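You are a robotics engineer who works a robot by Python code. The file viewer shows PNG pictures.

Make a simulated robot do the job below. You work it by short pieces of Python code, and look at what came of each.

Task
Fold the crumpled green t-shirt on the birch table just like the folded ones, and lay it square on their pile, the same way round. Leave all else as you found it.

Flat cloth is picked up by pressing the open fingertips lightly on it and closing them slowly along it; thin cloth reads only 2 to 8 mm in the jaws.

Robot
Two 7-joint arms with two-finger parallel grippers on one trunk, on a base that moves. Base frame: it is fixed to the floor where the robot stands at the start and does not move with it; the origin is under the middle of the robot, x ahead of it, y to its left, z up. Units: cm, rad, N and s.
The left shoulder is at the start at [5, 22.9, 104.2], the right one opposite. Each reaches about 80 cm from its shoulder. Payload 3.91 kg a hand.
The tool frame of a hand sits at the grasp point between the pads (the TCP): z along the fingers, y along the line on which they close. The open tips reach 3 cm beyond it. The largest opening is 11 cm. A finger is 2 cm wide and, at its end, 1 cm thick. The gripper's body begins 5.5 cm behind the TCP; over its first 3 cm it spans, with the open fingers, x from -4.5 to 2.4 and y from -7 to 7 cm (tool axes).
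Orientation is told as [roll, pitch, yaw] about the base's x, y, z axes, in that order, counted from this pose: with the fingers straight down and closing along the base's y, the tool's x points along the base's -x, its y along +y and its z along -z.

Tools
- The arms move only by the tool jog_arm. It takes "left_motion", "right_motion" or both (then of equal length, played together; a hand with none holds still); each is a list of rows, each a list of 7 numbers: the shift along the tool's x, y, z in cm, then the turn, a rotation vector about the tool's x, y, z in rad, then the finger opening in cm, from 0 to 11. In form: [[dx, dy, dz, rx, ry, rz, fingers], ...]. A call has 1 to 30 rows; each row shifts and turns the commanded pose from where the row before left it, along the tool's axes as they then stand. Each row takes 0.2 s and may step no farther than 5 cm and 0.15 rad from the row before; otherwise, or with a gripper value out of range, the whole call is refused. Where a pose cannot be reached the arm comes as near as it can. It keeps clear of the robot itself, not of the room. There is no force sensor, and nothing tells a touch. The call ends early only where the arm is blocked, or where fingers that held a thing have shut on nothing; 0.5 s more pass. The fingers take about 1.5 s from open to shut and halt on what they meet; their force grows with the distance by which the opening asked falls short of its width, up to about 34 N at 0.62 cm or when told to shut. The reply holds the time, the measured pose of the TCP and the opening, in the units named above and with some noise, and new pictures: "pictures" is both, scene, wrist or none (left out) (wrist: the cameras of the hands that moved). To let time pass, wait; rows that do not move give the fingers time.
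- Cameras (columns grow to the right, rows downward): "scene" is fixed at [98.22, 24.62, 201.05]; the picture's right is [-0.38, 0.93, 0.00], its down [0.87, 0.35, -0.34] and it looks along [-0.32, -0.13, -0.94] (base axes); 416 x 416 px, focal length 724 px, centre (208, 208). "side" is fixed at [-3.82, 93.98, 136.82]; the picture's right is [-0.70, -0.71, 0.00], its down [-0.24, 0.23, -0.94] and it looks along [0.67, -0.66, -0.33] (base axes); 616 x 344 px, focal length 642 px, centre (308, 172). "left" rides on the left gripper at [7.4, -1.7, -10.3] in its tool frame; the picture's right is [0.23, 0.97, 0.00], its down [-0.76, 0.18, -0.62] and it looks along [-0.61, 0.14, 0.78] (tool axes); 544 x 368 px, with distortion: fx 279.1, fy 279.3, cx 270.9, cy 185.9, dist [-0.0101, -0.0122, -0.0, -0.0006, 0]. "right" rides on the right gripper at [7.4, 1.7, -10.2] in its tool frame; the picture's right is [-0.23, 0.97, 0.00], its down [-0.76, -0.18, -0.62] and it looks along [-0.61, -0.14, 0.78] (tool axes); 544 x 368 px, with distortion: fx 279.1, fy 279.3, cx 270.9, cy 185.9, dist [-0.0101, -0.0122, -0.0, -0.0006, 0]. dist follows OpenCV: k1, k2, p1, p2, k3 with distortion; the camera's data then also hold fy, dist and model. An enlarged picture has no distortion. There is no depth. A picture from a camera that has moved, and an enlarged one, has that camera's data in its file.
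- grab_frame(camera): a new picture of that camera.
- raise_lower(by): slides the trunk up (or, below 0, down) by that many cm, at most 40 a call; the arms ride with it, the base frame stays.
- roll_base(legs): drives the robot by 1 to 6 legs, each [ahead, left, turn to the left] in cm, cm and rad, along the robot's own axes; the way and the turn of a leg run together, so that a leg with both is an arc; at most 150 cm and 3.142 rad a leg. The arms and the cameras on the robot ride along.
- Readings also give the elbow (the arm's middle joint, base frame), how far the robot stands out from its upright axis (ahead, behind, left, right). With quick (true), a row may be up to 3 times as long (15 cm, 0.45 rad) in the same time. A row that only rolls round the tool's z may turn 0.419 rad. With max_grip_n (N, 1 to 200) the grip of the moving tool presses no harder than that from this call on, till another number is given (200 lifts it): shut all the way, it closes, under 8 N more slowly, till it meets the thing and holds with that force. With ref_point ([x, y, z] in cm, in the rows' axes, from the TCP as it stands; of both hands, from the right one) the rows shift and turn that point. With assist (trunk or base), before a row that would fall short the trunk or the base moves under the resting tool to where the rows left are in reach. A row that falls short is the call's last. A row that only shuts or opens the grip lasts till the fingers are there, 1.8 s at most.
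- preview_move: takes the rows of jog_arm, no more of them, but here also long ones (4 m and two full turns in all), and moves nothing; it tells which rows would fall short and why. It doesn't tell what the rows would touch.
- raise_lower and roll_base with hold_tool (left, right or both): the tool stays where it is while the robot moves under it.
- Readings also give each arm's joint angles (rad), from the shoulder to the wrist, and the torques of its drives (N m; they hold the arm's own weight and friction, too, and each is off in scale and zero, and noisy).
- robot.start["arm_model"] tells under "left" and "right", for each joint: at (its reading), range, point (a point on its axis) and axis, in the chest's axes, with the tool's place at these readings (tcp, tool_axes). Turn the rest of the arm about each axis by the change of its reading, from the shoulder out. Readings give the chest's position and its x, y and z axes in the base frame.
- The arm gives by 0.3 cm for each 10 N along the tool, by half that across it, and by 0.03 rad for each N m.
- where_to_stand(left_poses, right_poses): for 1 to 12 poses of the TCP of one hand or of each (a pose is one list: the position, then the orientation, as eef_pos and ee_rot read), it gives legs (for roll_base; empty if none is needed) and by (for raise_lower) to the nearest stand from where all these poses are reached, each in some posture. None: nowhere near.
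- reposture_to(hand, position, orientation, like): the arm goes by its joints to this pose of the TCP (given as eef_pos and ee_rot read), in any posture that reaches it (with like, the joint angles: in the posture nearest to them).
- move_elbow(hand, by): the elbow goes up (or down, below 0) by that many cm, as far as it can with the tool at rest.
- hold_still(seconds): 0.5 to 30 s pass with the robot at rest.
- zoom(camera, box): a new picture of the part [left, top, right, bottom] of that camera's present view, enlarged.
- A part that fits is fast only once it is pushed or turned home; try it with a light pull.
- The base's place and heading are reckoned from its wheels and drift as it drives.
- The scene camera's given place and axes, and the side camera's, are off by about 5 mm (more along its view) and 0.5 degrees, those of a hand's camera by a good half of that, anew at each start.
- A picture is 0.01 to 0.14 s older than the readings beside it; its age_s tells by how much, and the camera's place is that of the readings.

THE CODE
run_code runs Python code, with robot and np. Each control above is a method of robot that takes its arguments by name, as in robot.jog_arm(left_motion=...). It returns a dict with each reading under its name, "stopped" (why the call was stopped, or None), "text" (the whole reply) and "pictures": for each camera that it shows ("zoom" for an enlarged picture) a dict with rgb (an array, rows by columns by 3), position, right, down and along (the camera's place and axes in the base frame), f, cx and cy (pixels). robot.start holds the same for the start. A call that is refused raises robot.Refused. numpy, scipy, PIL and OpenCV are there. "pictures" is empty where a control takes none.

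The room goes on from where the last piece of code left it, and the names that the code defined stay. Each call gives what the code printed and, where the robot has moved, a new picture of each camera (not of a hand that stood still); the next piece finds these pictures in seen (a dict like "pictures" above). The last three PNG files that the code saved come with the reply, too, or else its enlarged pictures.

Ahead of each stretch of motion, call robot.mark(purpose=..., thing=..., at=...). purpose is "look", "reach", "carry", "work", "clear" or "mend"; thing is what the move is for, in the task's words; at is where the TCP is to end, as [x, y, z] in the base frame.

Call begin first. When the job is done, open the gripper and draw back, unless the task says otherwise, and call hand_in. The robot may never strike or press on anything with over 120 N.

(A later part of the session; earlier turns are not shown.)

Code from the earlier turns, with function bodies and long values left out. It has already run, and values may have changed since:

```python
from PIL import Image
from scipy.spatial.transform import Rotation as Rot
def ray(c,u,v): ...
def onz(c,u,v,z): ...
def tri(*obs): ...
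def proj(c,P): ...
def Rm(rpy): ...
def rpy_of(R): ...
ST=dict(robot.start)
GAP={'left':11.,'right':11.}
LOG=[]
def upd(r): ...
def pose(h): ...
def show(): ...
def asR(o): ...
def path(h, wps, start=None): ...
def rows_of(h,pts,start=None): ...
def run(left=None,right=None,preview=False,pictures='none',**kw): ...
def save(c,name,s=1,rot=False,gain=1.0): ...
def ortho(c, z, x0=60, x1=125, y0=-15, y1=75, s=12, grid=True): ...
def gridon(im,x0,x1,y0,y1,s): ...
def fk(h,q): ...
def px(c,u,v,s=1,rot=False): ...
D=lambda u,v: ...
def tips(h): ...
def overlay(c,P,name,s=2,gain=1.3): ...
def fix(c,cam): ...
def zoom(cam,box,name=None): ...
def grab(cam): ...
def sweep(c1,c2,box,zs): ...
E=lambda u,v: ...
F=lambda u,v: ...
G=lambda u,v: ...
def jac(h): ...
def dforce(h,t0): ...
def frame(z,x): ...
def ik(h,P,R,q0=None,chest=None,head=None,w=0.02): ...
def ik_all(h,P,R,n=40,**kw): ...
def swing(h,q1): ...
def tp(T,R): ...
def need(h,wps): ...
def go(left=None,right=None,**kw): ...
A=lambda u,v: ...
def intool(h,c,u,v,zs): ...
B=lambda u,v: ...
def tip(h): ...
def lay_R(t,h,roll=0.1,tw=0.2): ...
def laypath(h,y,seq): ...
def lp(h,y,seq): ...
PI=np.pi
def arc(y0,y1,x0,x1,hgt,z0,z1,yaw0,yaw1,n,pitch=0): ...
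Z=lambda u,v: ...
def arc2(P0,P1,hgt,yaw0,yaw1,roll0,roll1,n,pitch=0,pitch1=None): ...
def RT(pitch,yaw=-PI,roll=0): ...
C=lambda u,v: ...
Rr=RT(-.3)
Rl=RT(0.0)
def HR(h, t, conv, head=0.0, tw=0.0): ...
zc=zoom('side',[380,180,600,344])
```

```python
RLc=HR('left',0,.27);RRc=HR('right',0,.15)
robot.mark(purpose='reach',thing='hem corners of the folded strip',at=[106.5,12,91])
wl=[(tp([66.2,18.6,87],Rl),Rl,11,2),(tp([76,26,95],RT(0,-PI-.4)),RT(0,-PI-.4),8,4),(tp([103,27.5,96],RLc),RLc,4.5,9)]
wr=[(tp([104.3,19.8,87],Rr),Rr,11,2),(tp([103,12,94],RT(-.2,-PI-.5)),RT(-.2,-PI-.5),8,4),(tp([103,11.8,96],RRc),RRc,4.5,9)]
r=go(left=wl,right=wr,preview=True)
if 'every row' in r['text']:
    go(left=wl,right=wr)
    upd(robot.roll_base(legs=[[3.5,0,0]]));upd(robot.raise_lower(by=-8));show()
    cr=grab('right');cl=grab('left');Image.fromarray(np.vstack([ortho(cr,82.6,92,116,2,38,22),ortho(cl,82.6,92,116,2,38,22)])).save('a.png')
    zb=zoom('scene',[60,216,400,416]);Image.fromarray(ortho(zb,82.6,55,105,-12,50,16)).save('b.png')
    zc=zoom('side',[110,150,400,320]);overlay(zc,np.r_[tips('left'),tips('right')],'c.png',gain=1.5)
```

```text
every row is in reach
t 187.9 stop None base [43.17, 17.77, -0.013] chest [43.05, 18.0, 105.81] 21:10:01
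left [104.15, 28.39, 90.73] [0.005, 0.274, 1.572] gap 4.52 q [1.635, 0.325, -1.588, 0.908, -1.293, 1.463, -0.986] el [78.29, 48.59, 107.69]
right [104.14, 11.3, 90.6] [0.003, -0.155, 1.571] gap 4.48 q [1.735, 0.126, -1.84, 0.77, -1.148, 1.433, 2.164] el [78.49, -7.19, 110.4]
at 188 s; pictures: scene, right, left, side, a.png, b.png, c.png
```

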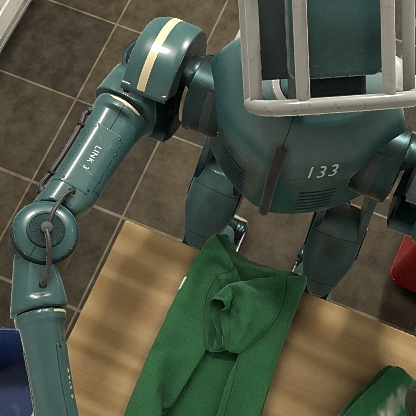

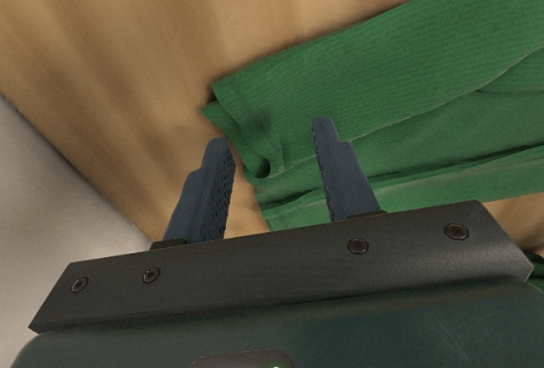

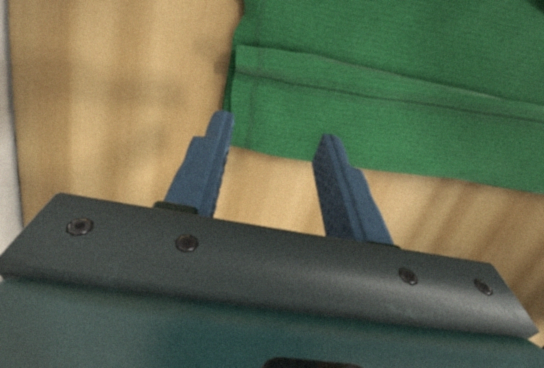

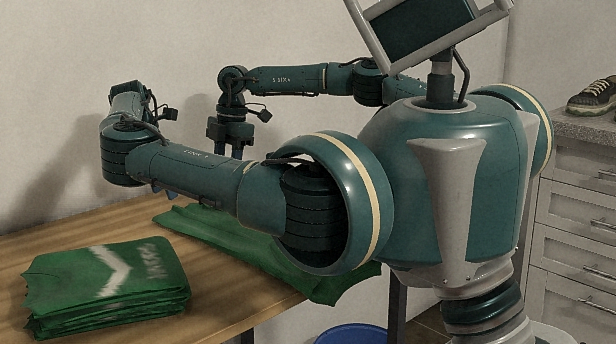

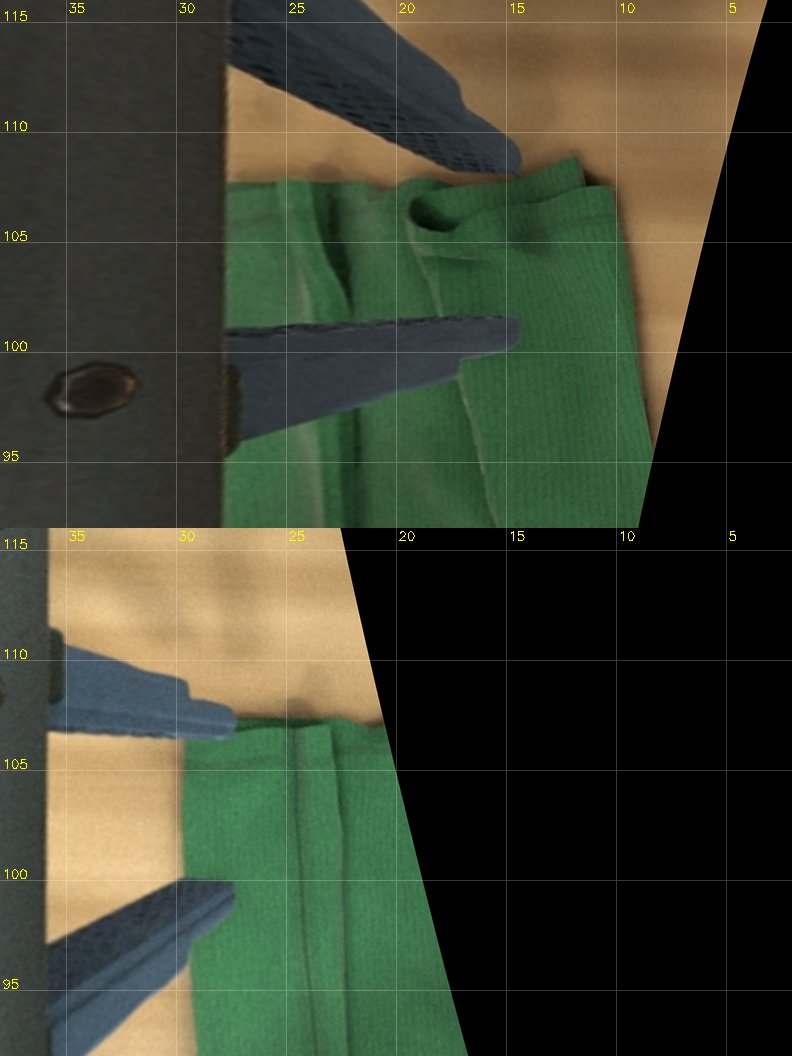

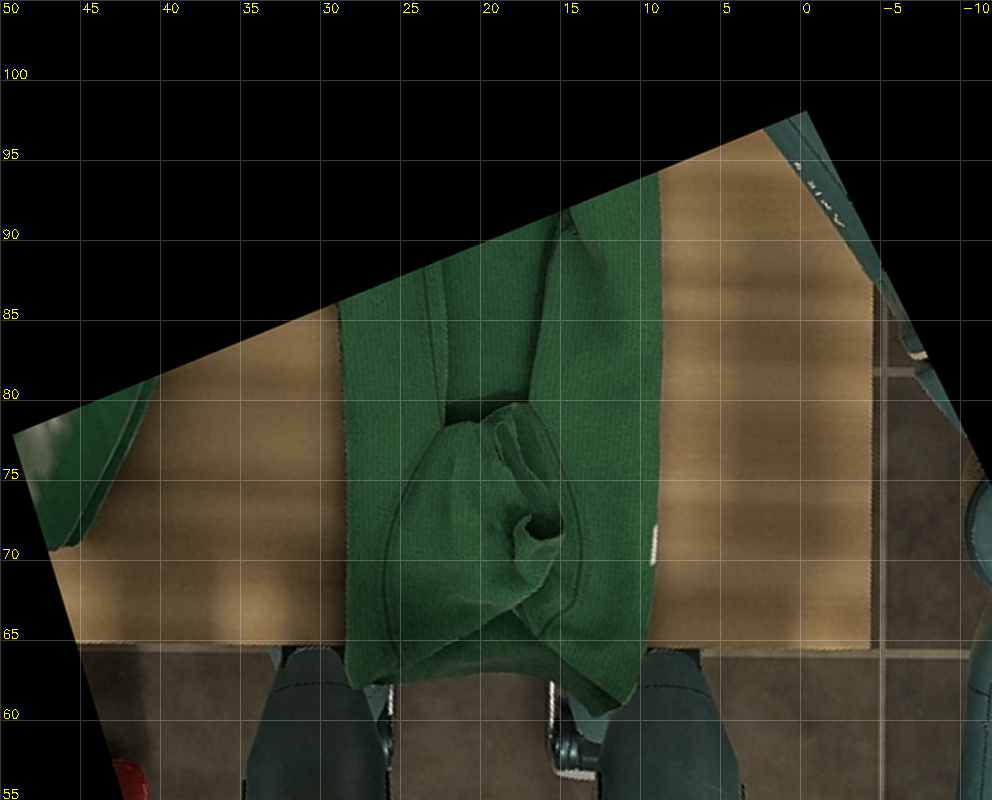

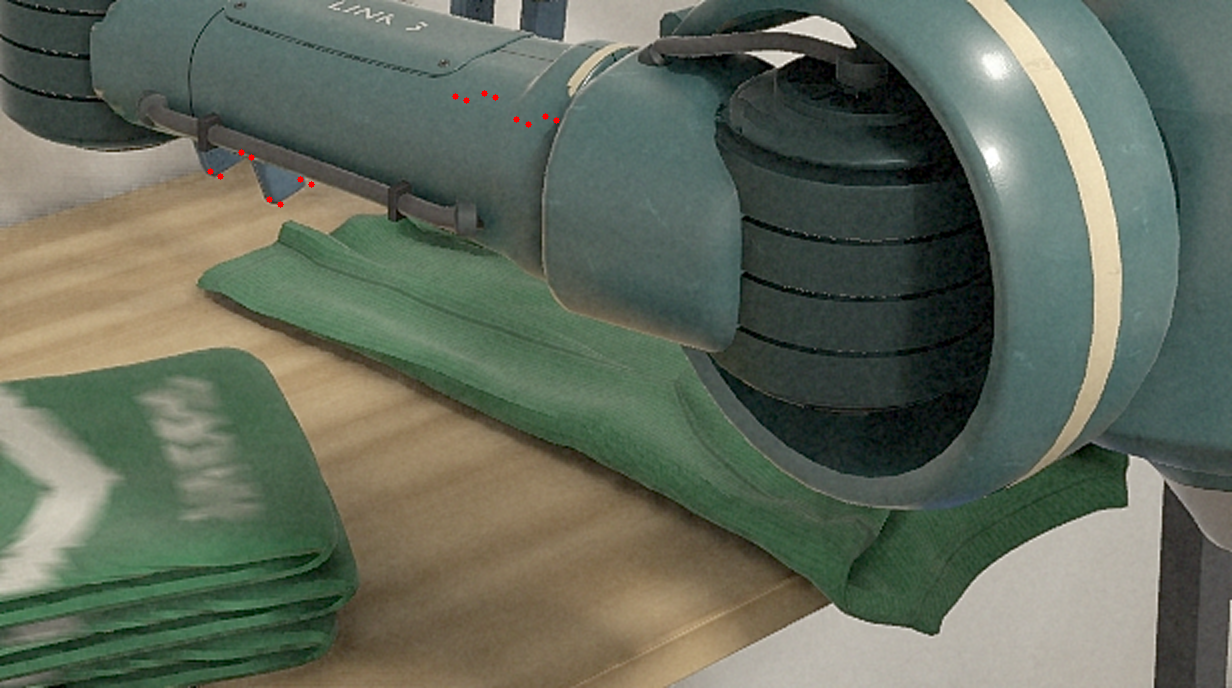

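```python
print(LOG[-2]['text']);print('----');print(LOG[-1]['text'][:200], LOG[-1]['stopped'])
TL=np.array([106.2,27.9,82.3]);TR=np.array([107.0,12.6,82.2])
r=go(left=[(tp(TL,RLc),RLc,4.2,3)],right=[(tp(TR,RRc),RRc,4.6,3)],preview=True)
print(ik('right',tp(TR,RRc),RRc),ik('left',tp(TL,RLc),RLc))
```

```text
time: 186.4
left_eef_pos: [104.17, 28.42, 98.61]
left_ee_rot: [0.007, 0.274, 1.573]
left_finger_gap: 4.52
left_joint angles: [1.627, 0.325, -1.581, 0.906, -1.302, 1.463, -0.986]
left_joint torques: [17.95, -0.11, 5.62, -0.19, 0.3, -0.25, 0.0]
left_elbow: [78.31, 48.61, 115.69]
right_eef_pos: [104.18, 11.29, 98.51]
right_ee_rot: [0.003, -0.155, 1.571]
right_finger_gap: 4.48
right_joint angles: [1.726, 0.126, -1.833, 0.77, -1.159, 1.433, 2.166]
right_joint torques: [16.67, 0.18, 4.13, -1.18, 0.1, -0.19, 0.03]
right_elbow: [78.5, -7.19, 118.3]
trunk travel left (down, up): [-36.0, 14.3]
robot x, y, heading: [43.17, 17.77, -0.013]
stands out: [67.0, 30.0, 37.0, 32.0]
chest position: [43.06, 17.98, 114.02]
chest axes: [[1.0, -0.0085, 0.0], [0.0085, 1.0, 0.0], [0.0, 0.0, 1.0]]
stopped in leg 1: the robot was blocked (the scanner: something stands in the base's way); the commanded pose is now the measured one
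----
time: 187.9
left_eef_pos: [104.15, 28.39, 90.73]
left_ee_rot: [0.005, 0.274, 1.572]
left_finger_gap: 4.52
left_joint angles: [1.635, 0.325, -1.588, 0.908, -1.293, 1.463, -0.986]
left_joint torques: [1 None
every row is in reach
(array([ 1.58, -0.11, -1.85,  0.28, -1.16,  1.45,  1.93]), 0.0, 0.0, array([ 78.,   0., 106.])) (array([ 1.54,  0.25, -1.61,  0.74, -1.32,  1.4 , -1.1 ]), 0.0, 0.0, array([ 79.,  46., 105.]))
at 188 s; pictures: scene, side
```

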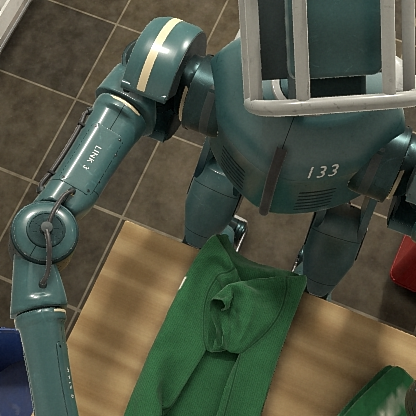

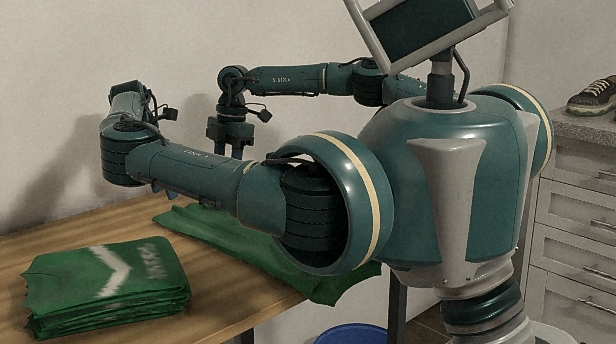

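```python
TL=np.array([106.3,27.8,82.25]);TR=np.array([106.9,12.4,82.2])
go(left=[(tp(TL+[0,0,1.5],RLc),RLc,4.2,4)],right=[(tp(TR+[0,0,1.5],RRc),RRc,4.6,4)])
tl=ST['left_joint torques'];tr=ST['right_joint torques']
go(left=[(tp(TL,RLc),RLc,4.2,3)],right=[(tp(TR,RRc),RRc,4.6,3)]);show();print(dforce('left',tl),dforce('right',tr),tip('left'),tip('right'))
za=zoom('left',[180,60,380,210]);save(za,'a.png',1.6,gain=1.4)
zb=zoom('right',[180,60,380,210]);save(zb,'b.png',1.6,gain=1.4)
```

```text
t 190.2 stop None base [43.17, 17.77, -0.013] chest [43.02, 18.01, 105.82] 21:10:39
left [106.32, 28.62, 85.2] [0.0, 0.272, 1.571] gap 4.22 q [1.541, 0.236, -1.6, 0.709, -1.319, 1.401, -1.115] el [78.91, 45.92, 104.91]
right [106.93, 11.88, 85.4] [0.0, -0.147, 1.571] gap 4.48 q [1.59, -0.08, -1.848, 0.34, -1.164, 1.442, 1.955] el [78.61, -0.79, 105.91]
[0.6 0.2 1.7] [-0.4 -2.   5.1] [106.32016416  27.81402469  82.31029348] [106.9299105   12.31941344  82.43235517]
at 191 s; pictures: scene, right, left, side, a.png, b.png
```

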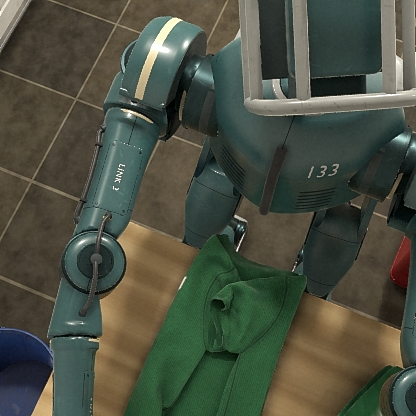

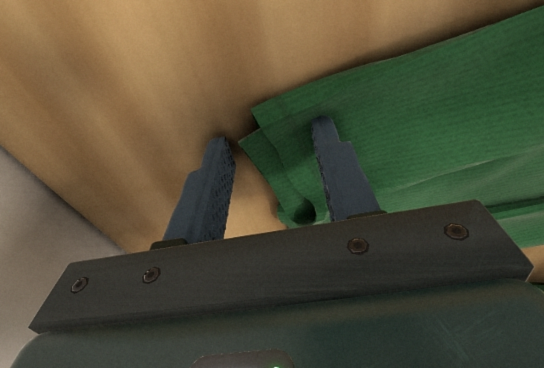

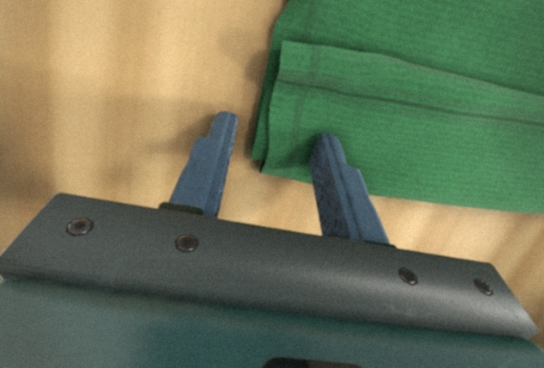

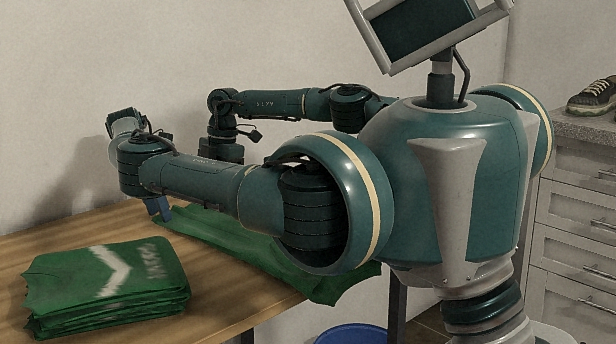

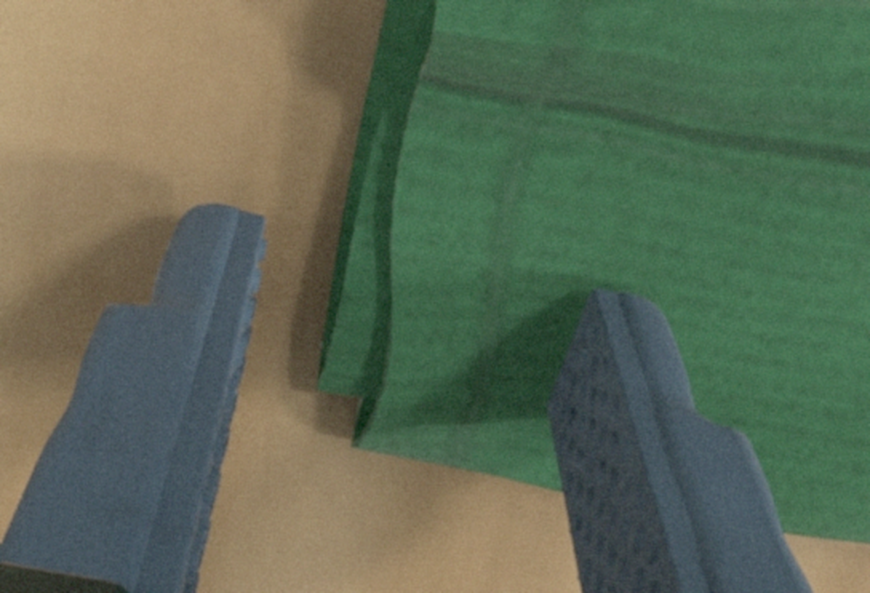

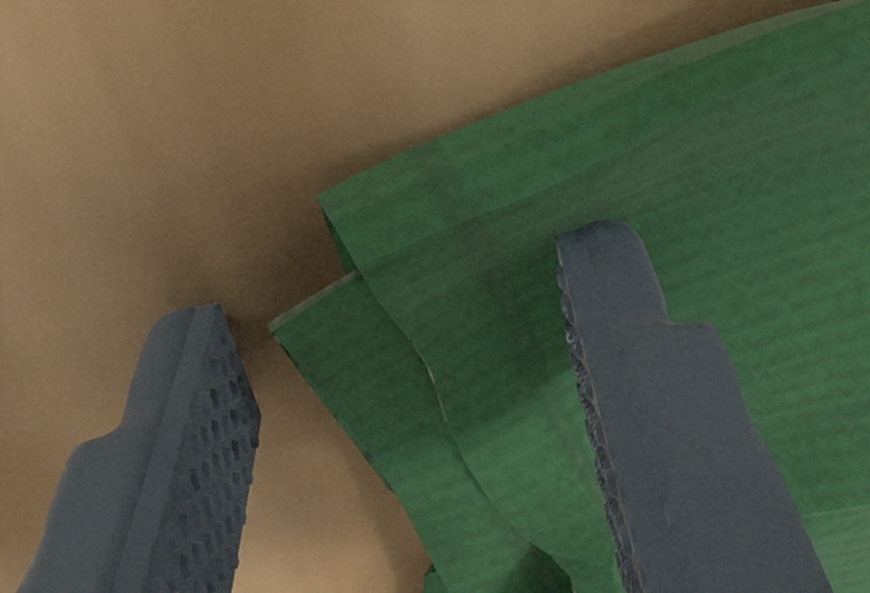

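```python
show()
c=grab('side'); save(c,'s.png',2)
c=grab('scene'); save(c,'sc.png',2)
```

```text
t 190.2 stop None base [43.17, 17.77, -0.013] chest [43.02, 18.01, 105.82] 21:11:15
left [106.32, 28.62, 85.2] [0.0, 0.272, 1.571] gap 4.22 q [1.541, 0.236, -1.6, 0.709, -1.319, 1.401, -1.115] el [78.91, 45.92, 104.91]
right [106.93, 11.88, 85.4] [0.0, -0.147, 1.571] gap 4.48 q [1.59, -0.08, -1.848, 0.34, -1.164, 1.442, 1.955] el [78.61, -0.79, 105.91]
at 191 s; pictures: s.png, sc.png
```

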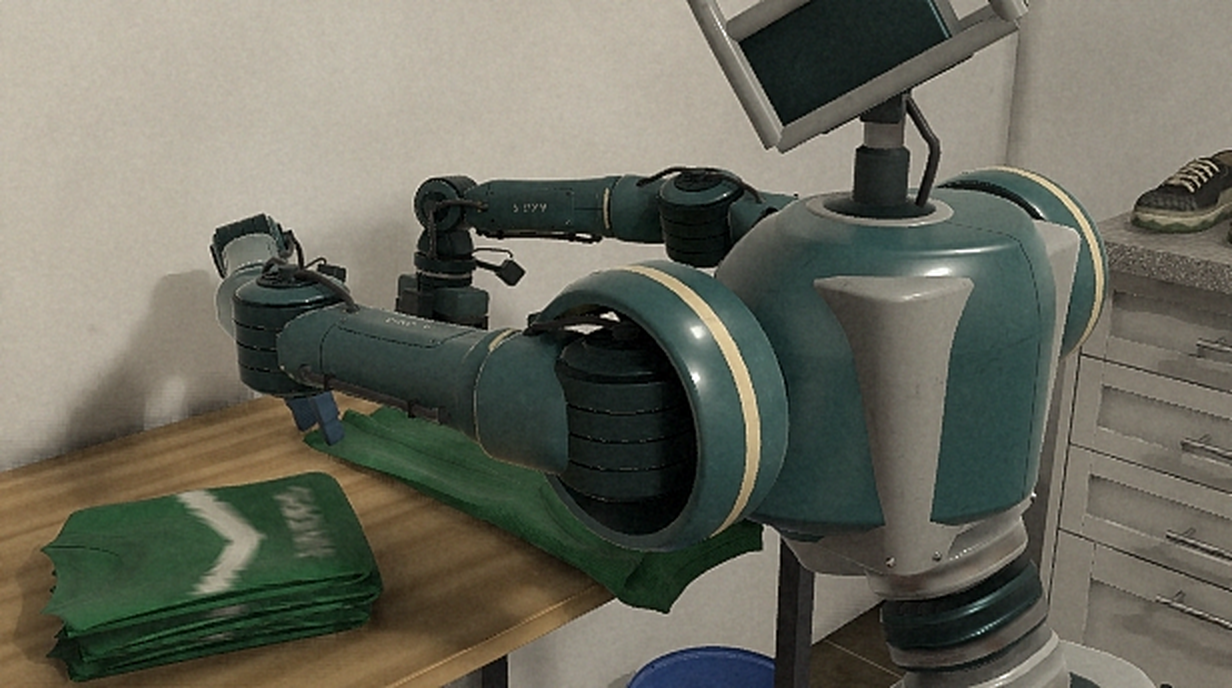

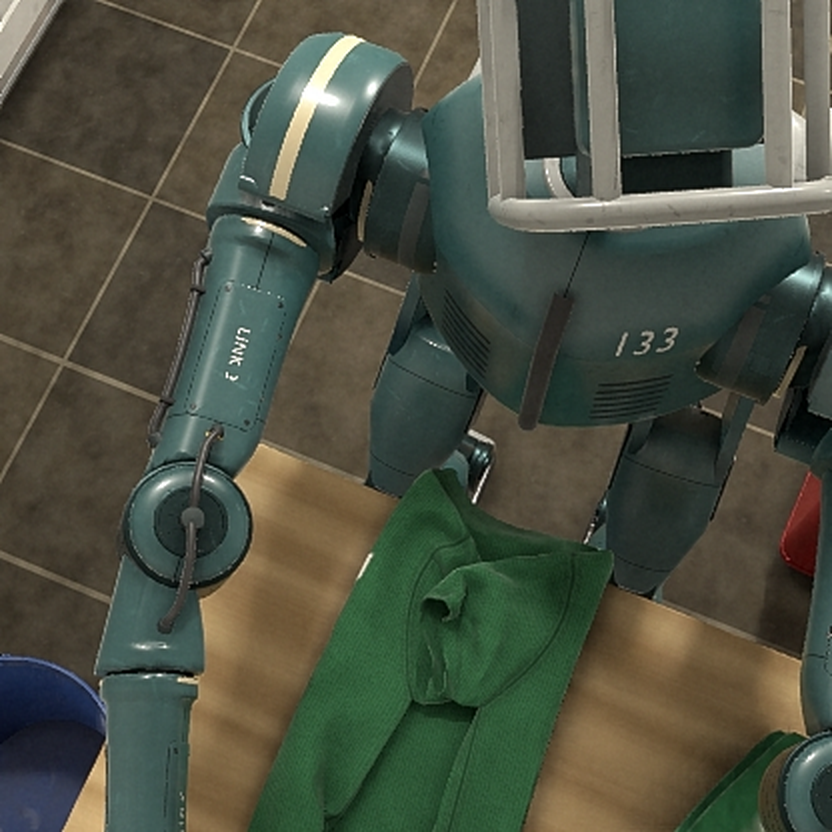

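```python
c=grab('left'); save(c,'l.png',2)
c=grab('right'); save(c,'r.png',2)
print(TL,TR,tip('left'),tip('right'),GAP)
```

```text
[106.3   27.8   82.25] [106.9  12.4  82.2] [106.32016416  27.81402469  82.31029348] [106.9299105   12.31941344  82.43235517] {'left': 4.2, 'right': 4.6}
at 191 s; pictures: l.png, r.png
```

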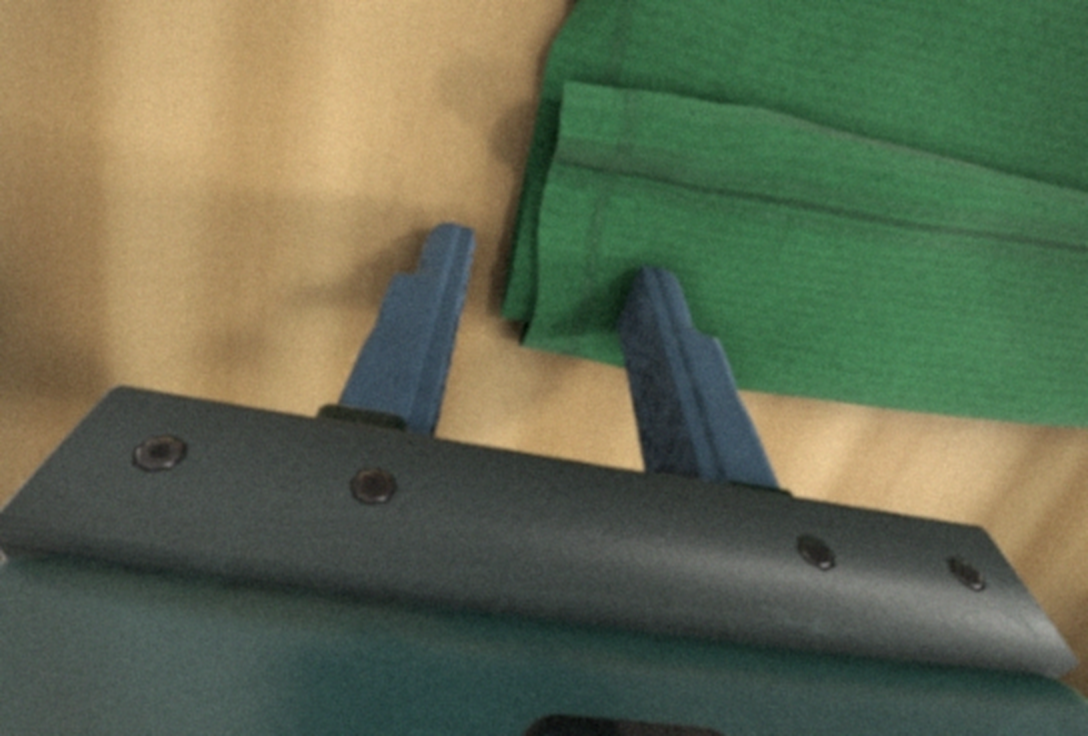

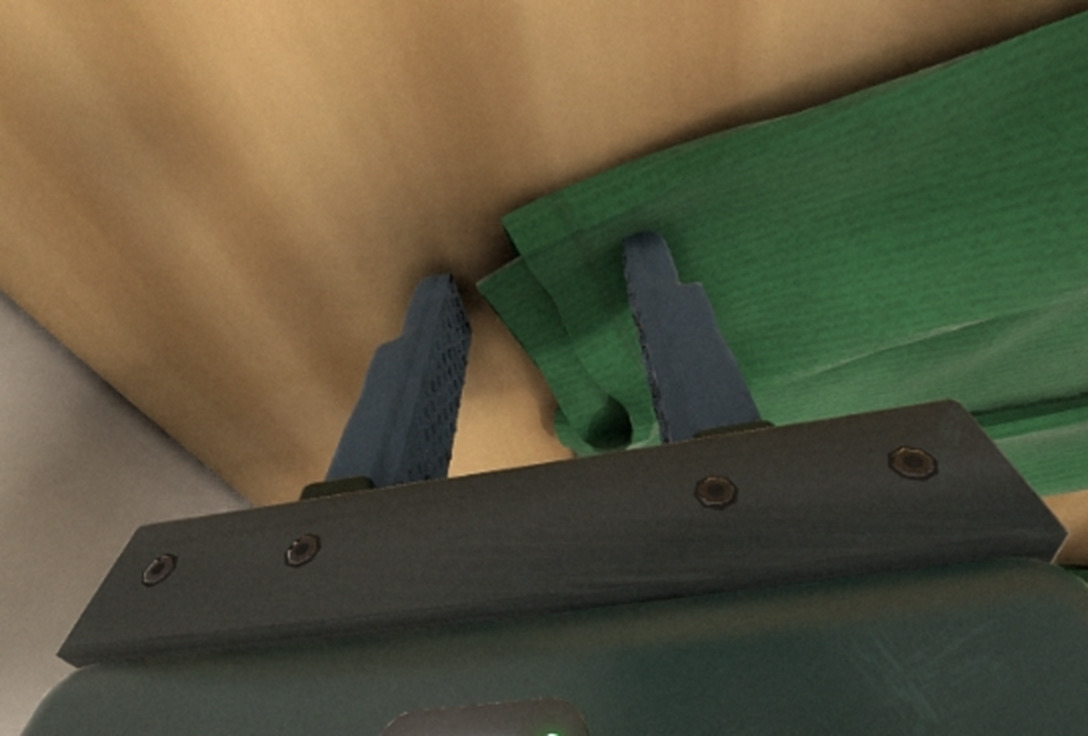

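```python
robot.mark(purpose='work',thing='green t-shirt hem',at=[106.3,28.6,85.1])
TL=[106.3,27.8,82.15];TR=[106.9,12.4,82.2]
r=go(left=[(tp(TL,RLc),RLc,4.2,1),(tp(TL,RLc),RLc,0,8),(None,None,0,1)],right=[(tp(TR,RRc),RRc,4.5,1),(tp(TR,RRc),RRc,0,8),(None,None,0,1)])
show();print(dforce('left',tl),dforce('right',tr))
c=grab('left'); save(c,'l.png',2)
c=grab('right'); save(c,'r.png',2)
```

```text
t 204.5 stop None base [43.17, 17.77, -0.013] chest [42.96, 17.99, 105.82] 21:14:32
left [106.3, 28.62, 85.14] [0.002, 0.268, 1.572] gap 0.53 q [1.539, 0.229, -1.6, 0.698, -1.319, 1.405, -1.117] el [78.9, 45.71, 104.81]
right [106.84, 11.99, 85.38] [-0.002, -0.147, 1.566] gap 0.46 q [1.592, -0.075, -1.85, 0.358, -1.166, 1.435, 1.972] el [78.71, -1.02, 105.9]
[-0.8  0.8  3.9] [-1.8 -2.2  9. ]
at 205 s; pictures: scene, right, left, side, l.png, r.png
```

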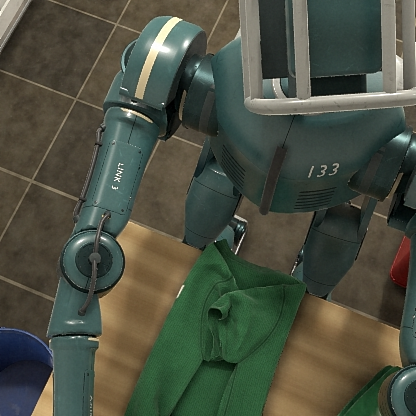

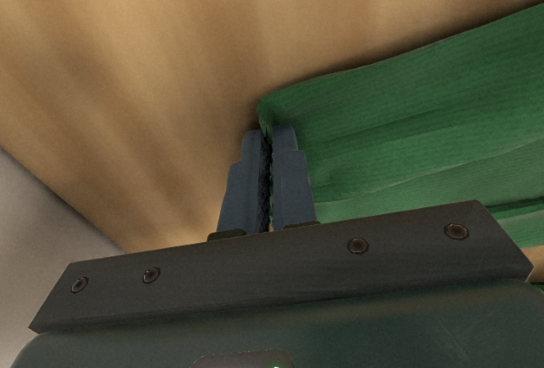

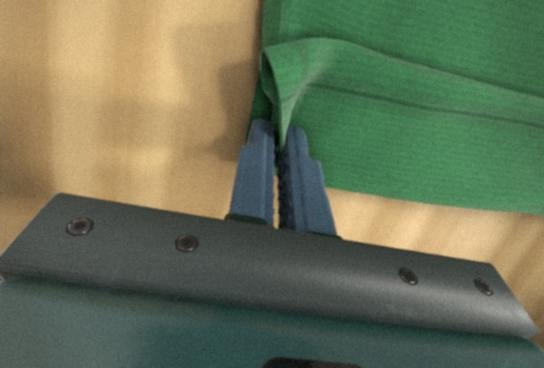

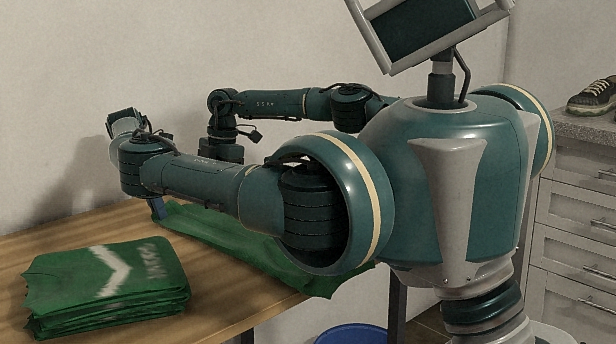

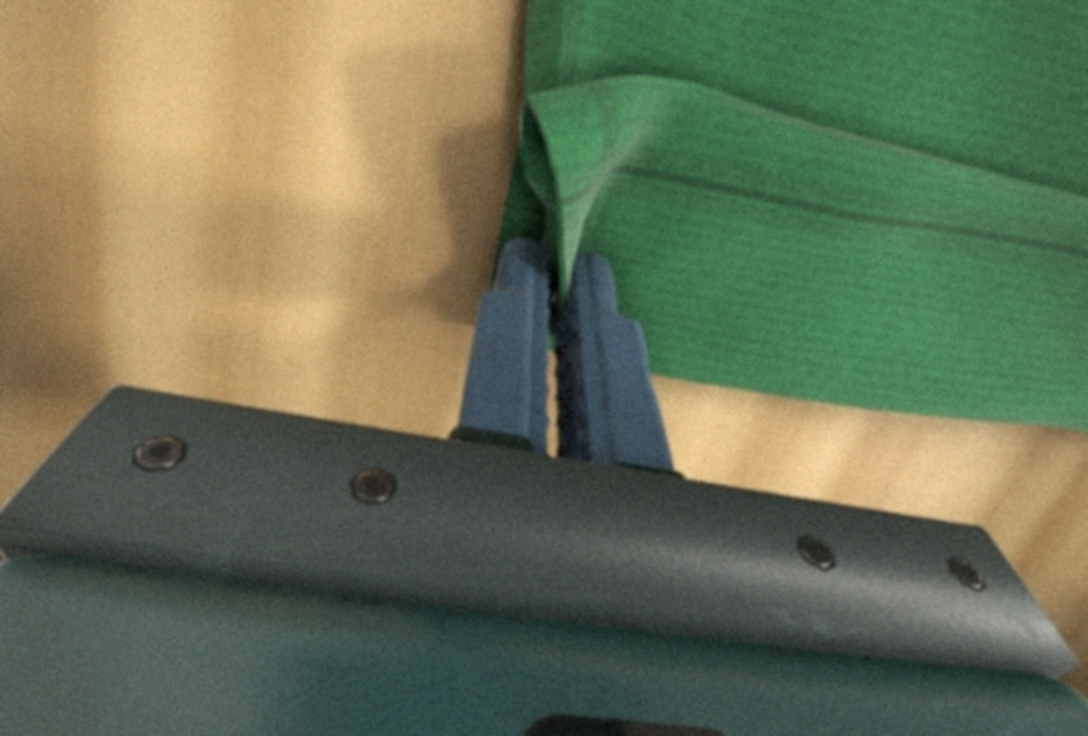

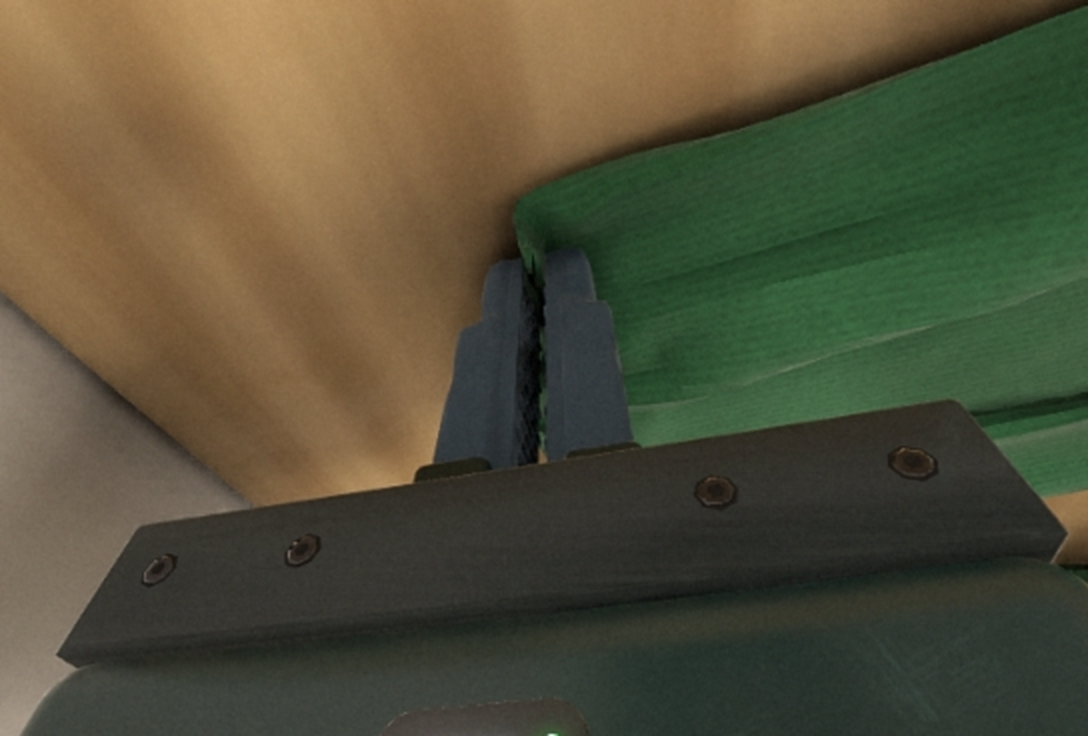

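```python
robot.mark(purpose='work',thing='green t-shirt, half fold',at=[102,28.6,94])
RL1=HR('left',0.15,.27);RR1=HR('right',0.15,.15)
r=go(left=[(tp([105.8,27.8,85],RLc),RLc,0,1),(tp([102.5,27.8,91],RL1),RL1,0,3)],right=[(tp([106.3,12.3,85],RRc),RRc,0,1),(tp([102.9,12.2,91],RR1),RR1,0,3)])
show()
c=grab('left'); save(c,'l.png',2)
c=grab('right'); save(c,'r.png',2)
c=zoom('side',[110,150,330,290]); save(c,'s.png',1.5,gain=1.3)
```

```text
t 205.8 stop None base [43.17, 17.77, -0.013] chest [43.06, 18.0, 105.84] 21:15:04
left [102.1, 28.6, 93.8] [-0.157, 0.265, 1.532] gap 0.49 q [1.696, 0.48, -1.583, 1.244, -1.391, 1.354, -0.817] el [76.61, 53.11, 109.39]
right [102.53, 11.73, 93.49] [-0.15, -0.152, 1.592] gap 0.42 q [1.841, 0.255, -1.854, 1.103, -1.239, 1.292, 2.351] el [77.31, -11.2, 113.42]
at 206 s; pictures: scene, right, left, side, l.png, r.png, s.png
```

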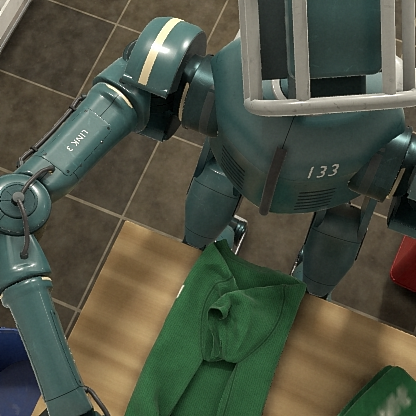

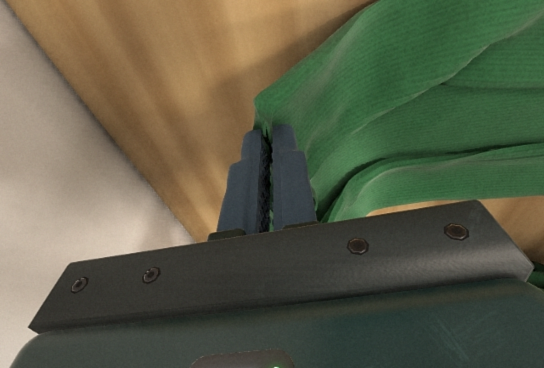

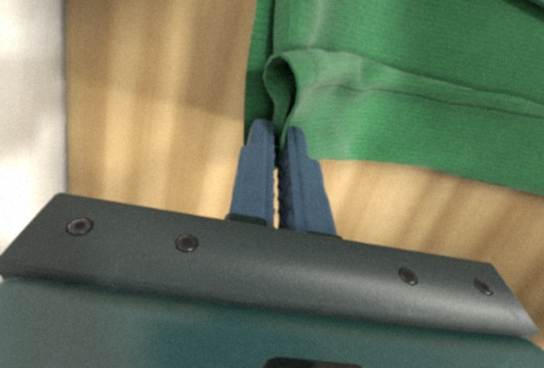

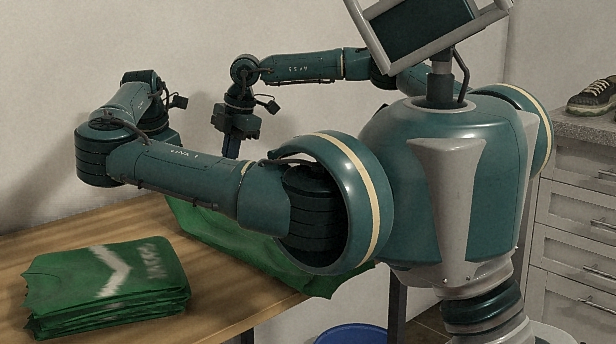

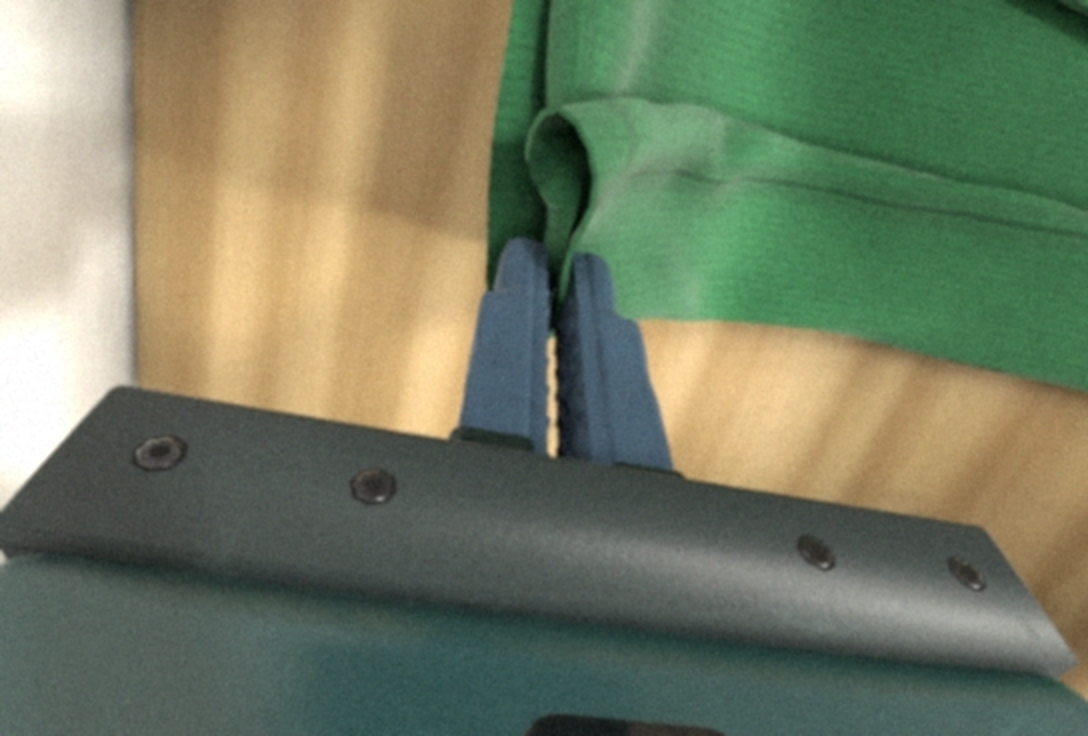

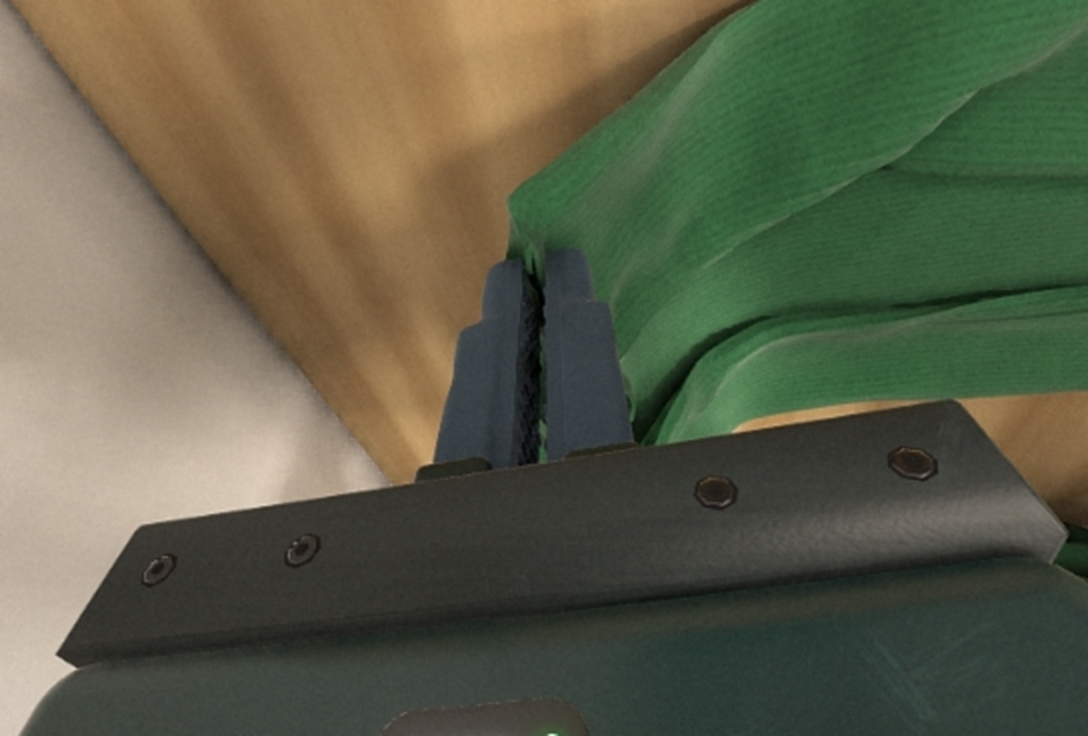

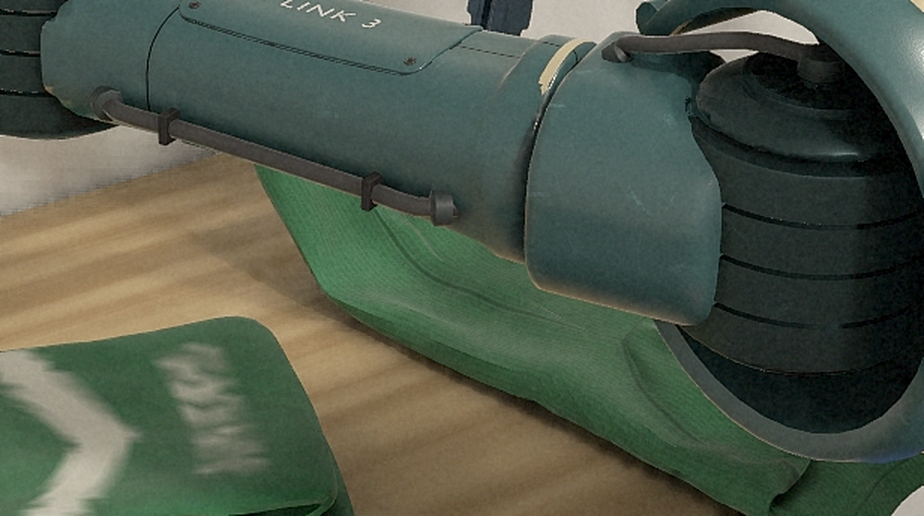

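```python
robot.mark(purpose='work',thing='green t-shirt, half fold',at=[63,28,90])
RL2=HR('left',0.45,.33);RR2=HR('right',0.45,.23)
r=go(left=[(tp([98.5,27.6,96.5],RL2),RL2,0,3)],right=[(tp([98.8,11.9,96.5],RR2),RR2,0,3)])
print(r['stopped']);show()
if not r['stopped']:
    r=upd(robot.roll_base(legs=[[-26,-0.7,0]]));print(r['stopped']);show()
    print(tip('left'),tip('right'))
c=zoom('side',[110,150,430,330]); save(c,'s.png',1.5,gain=1.3)
c=zoom('scene',[60,216,400,416]); save(c,'sc.png',1.5,gain=1.3)
```

```text
None
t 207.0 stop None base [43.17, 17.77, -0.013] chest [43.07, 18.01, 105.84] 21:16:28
left [97.38, 28.6, 99.02] [-0.475, 0.3, 1.423] gap 0.49 q [1.78, 0.712, -1.553, 1.726, -1.593, 1.18, -0.583] el [72.6, 59.4, 111.0]
right [97.51, 11.19, 99.03] [-0.459, -0.208, 1.677] gap 0.42 q [2.028, 0.503, -1.869, 1.649, -1.475, 1.063, 2.662] el [73.21, -18.4, 117.7]
None
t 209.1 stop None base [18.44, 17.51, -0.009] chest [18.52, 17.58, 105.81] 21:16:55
left [72.83, 28.11, 99.02] [-0.471, 0.3, 1.421] gap 0.49 q [1.78, 0.71, -1.553, 1.723, -1.59, 1.182, -0.586] el [48.2, 58.89, 111.03]
right [72.92, 10.71, 99.1] [-0.466, -0.202, 1.679] gap 0.42 q [2.03, 0.503, -1.871, 1.655, -1.482, 1.063, 2.667] el [48.6, -18.89, 117.81]
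[74.05818687 27.12565881 96.4660561 ] [74.20199729 11.39013351 96.474376  ]
at 209 s; pictures: scene, right, left, side, s.png, sc.png
```

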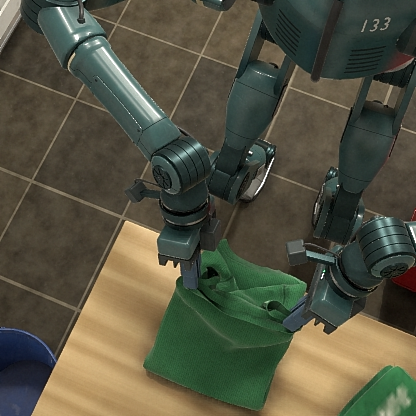

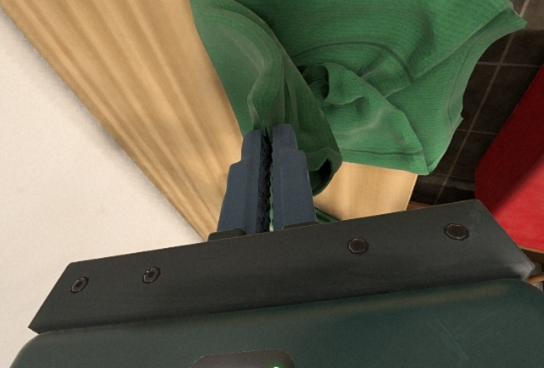

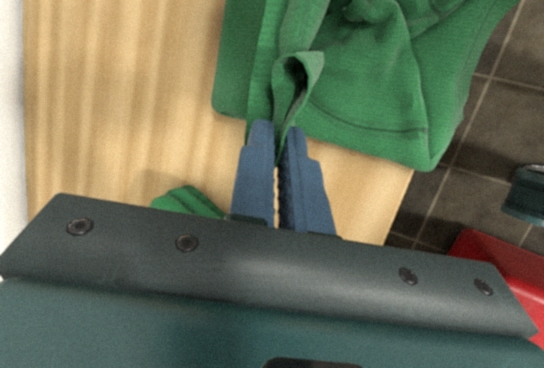

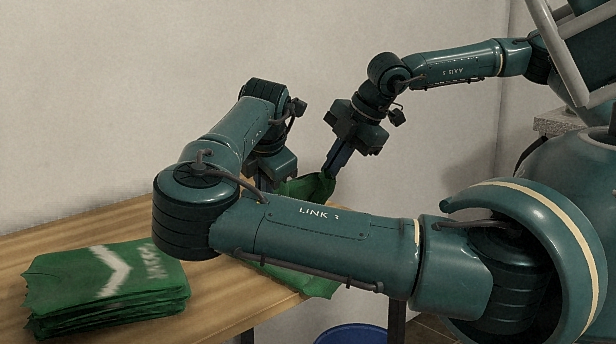

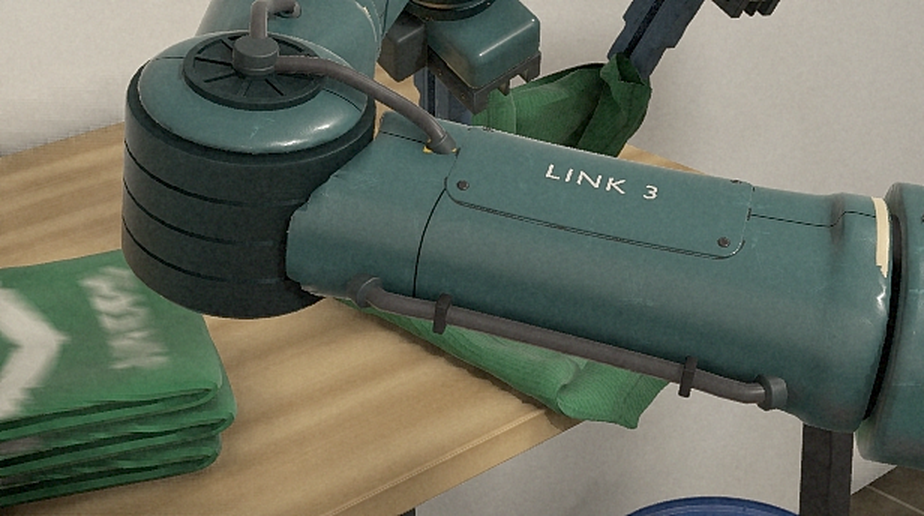

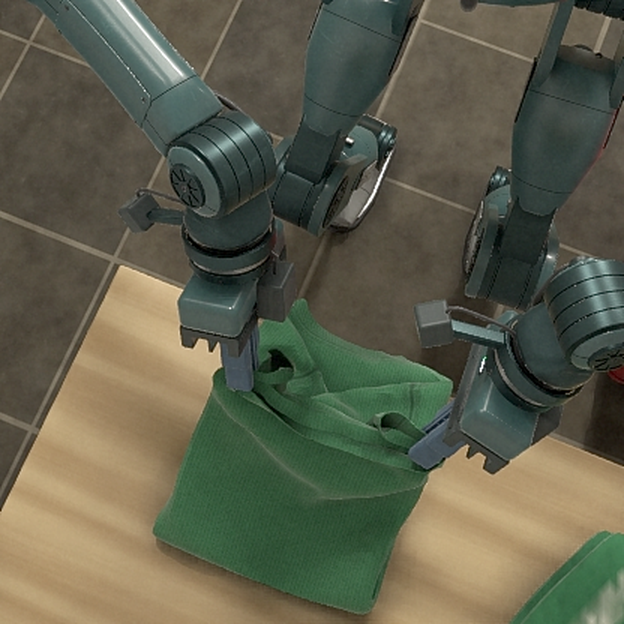

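```python
cS=zoom('scene',[100,200,340,416]);overlay(cS,np.r_[tips('left'),tips('right')],'a.png',2)
cL=grab('left');cR=grab('right')
a=ortho(cS,82.5,54,92,0,38,16);b=ortho(cL,82.5,54,92,0,38,16);d=ortho(cR,82.5,54,92,0,38,16)
Image.fromarray(np.hstack([np.array(a),np.array(b),np.array(d)])).save('o.png')
```

```text
at 213 s; pictures: a.png, o.png
```

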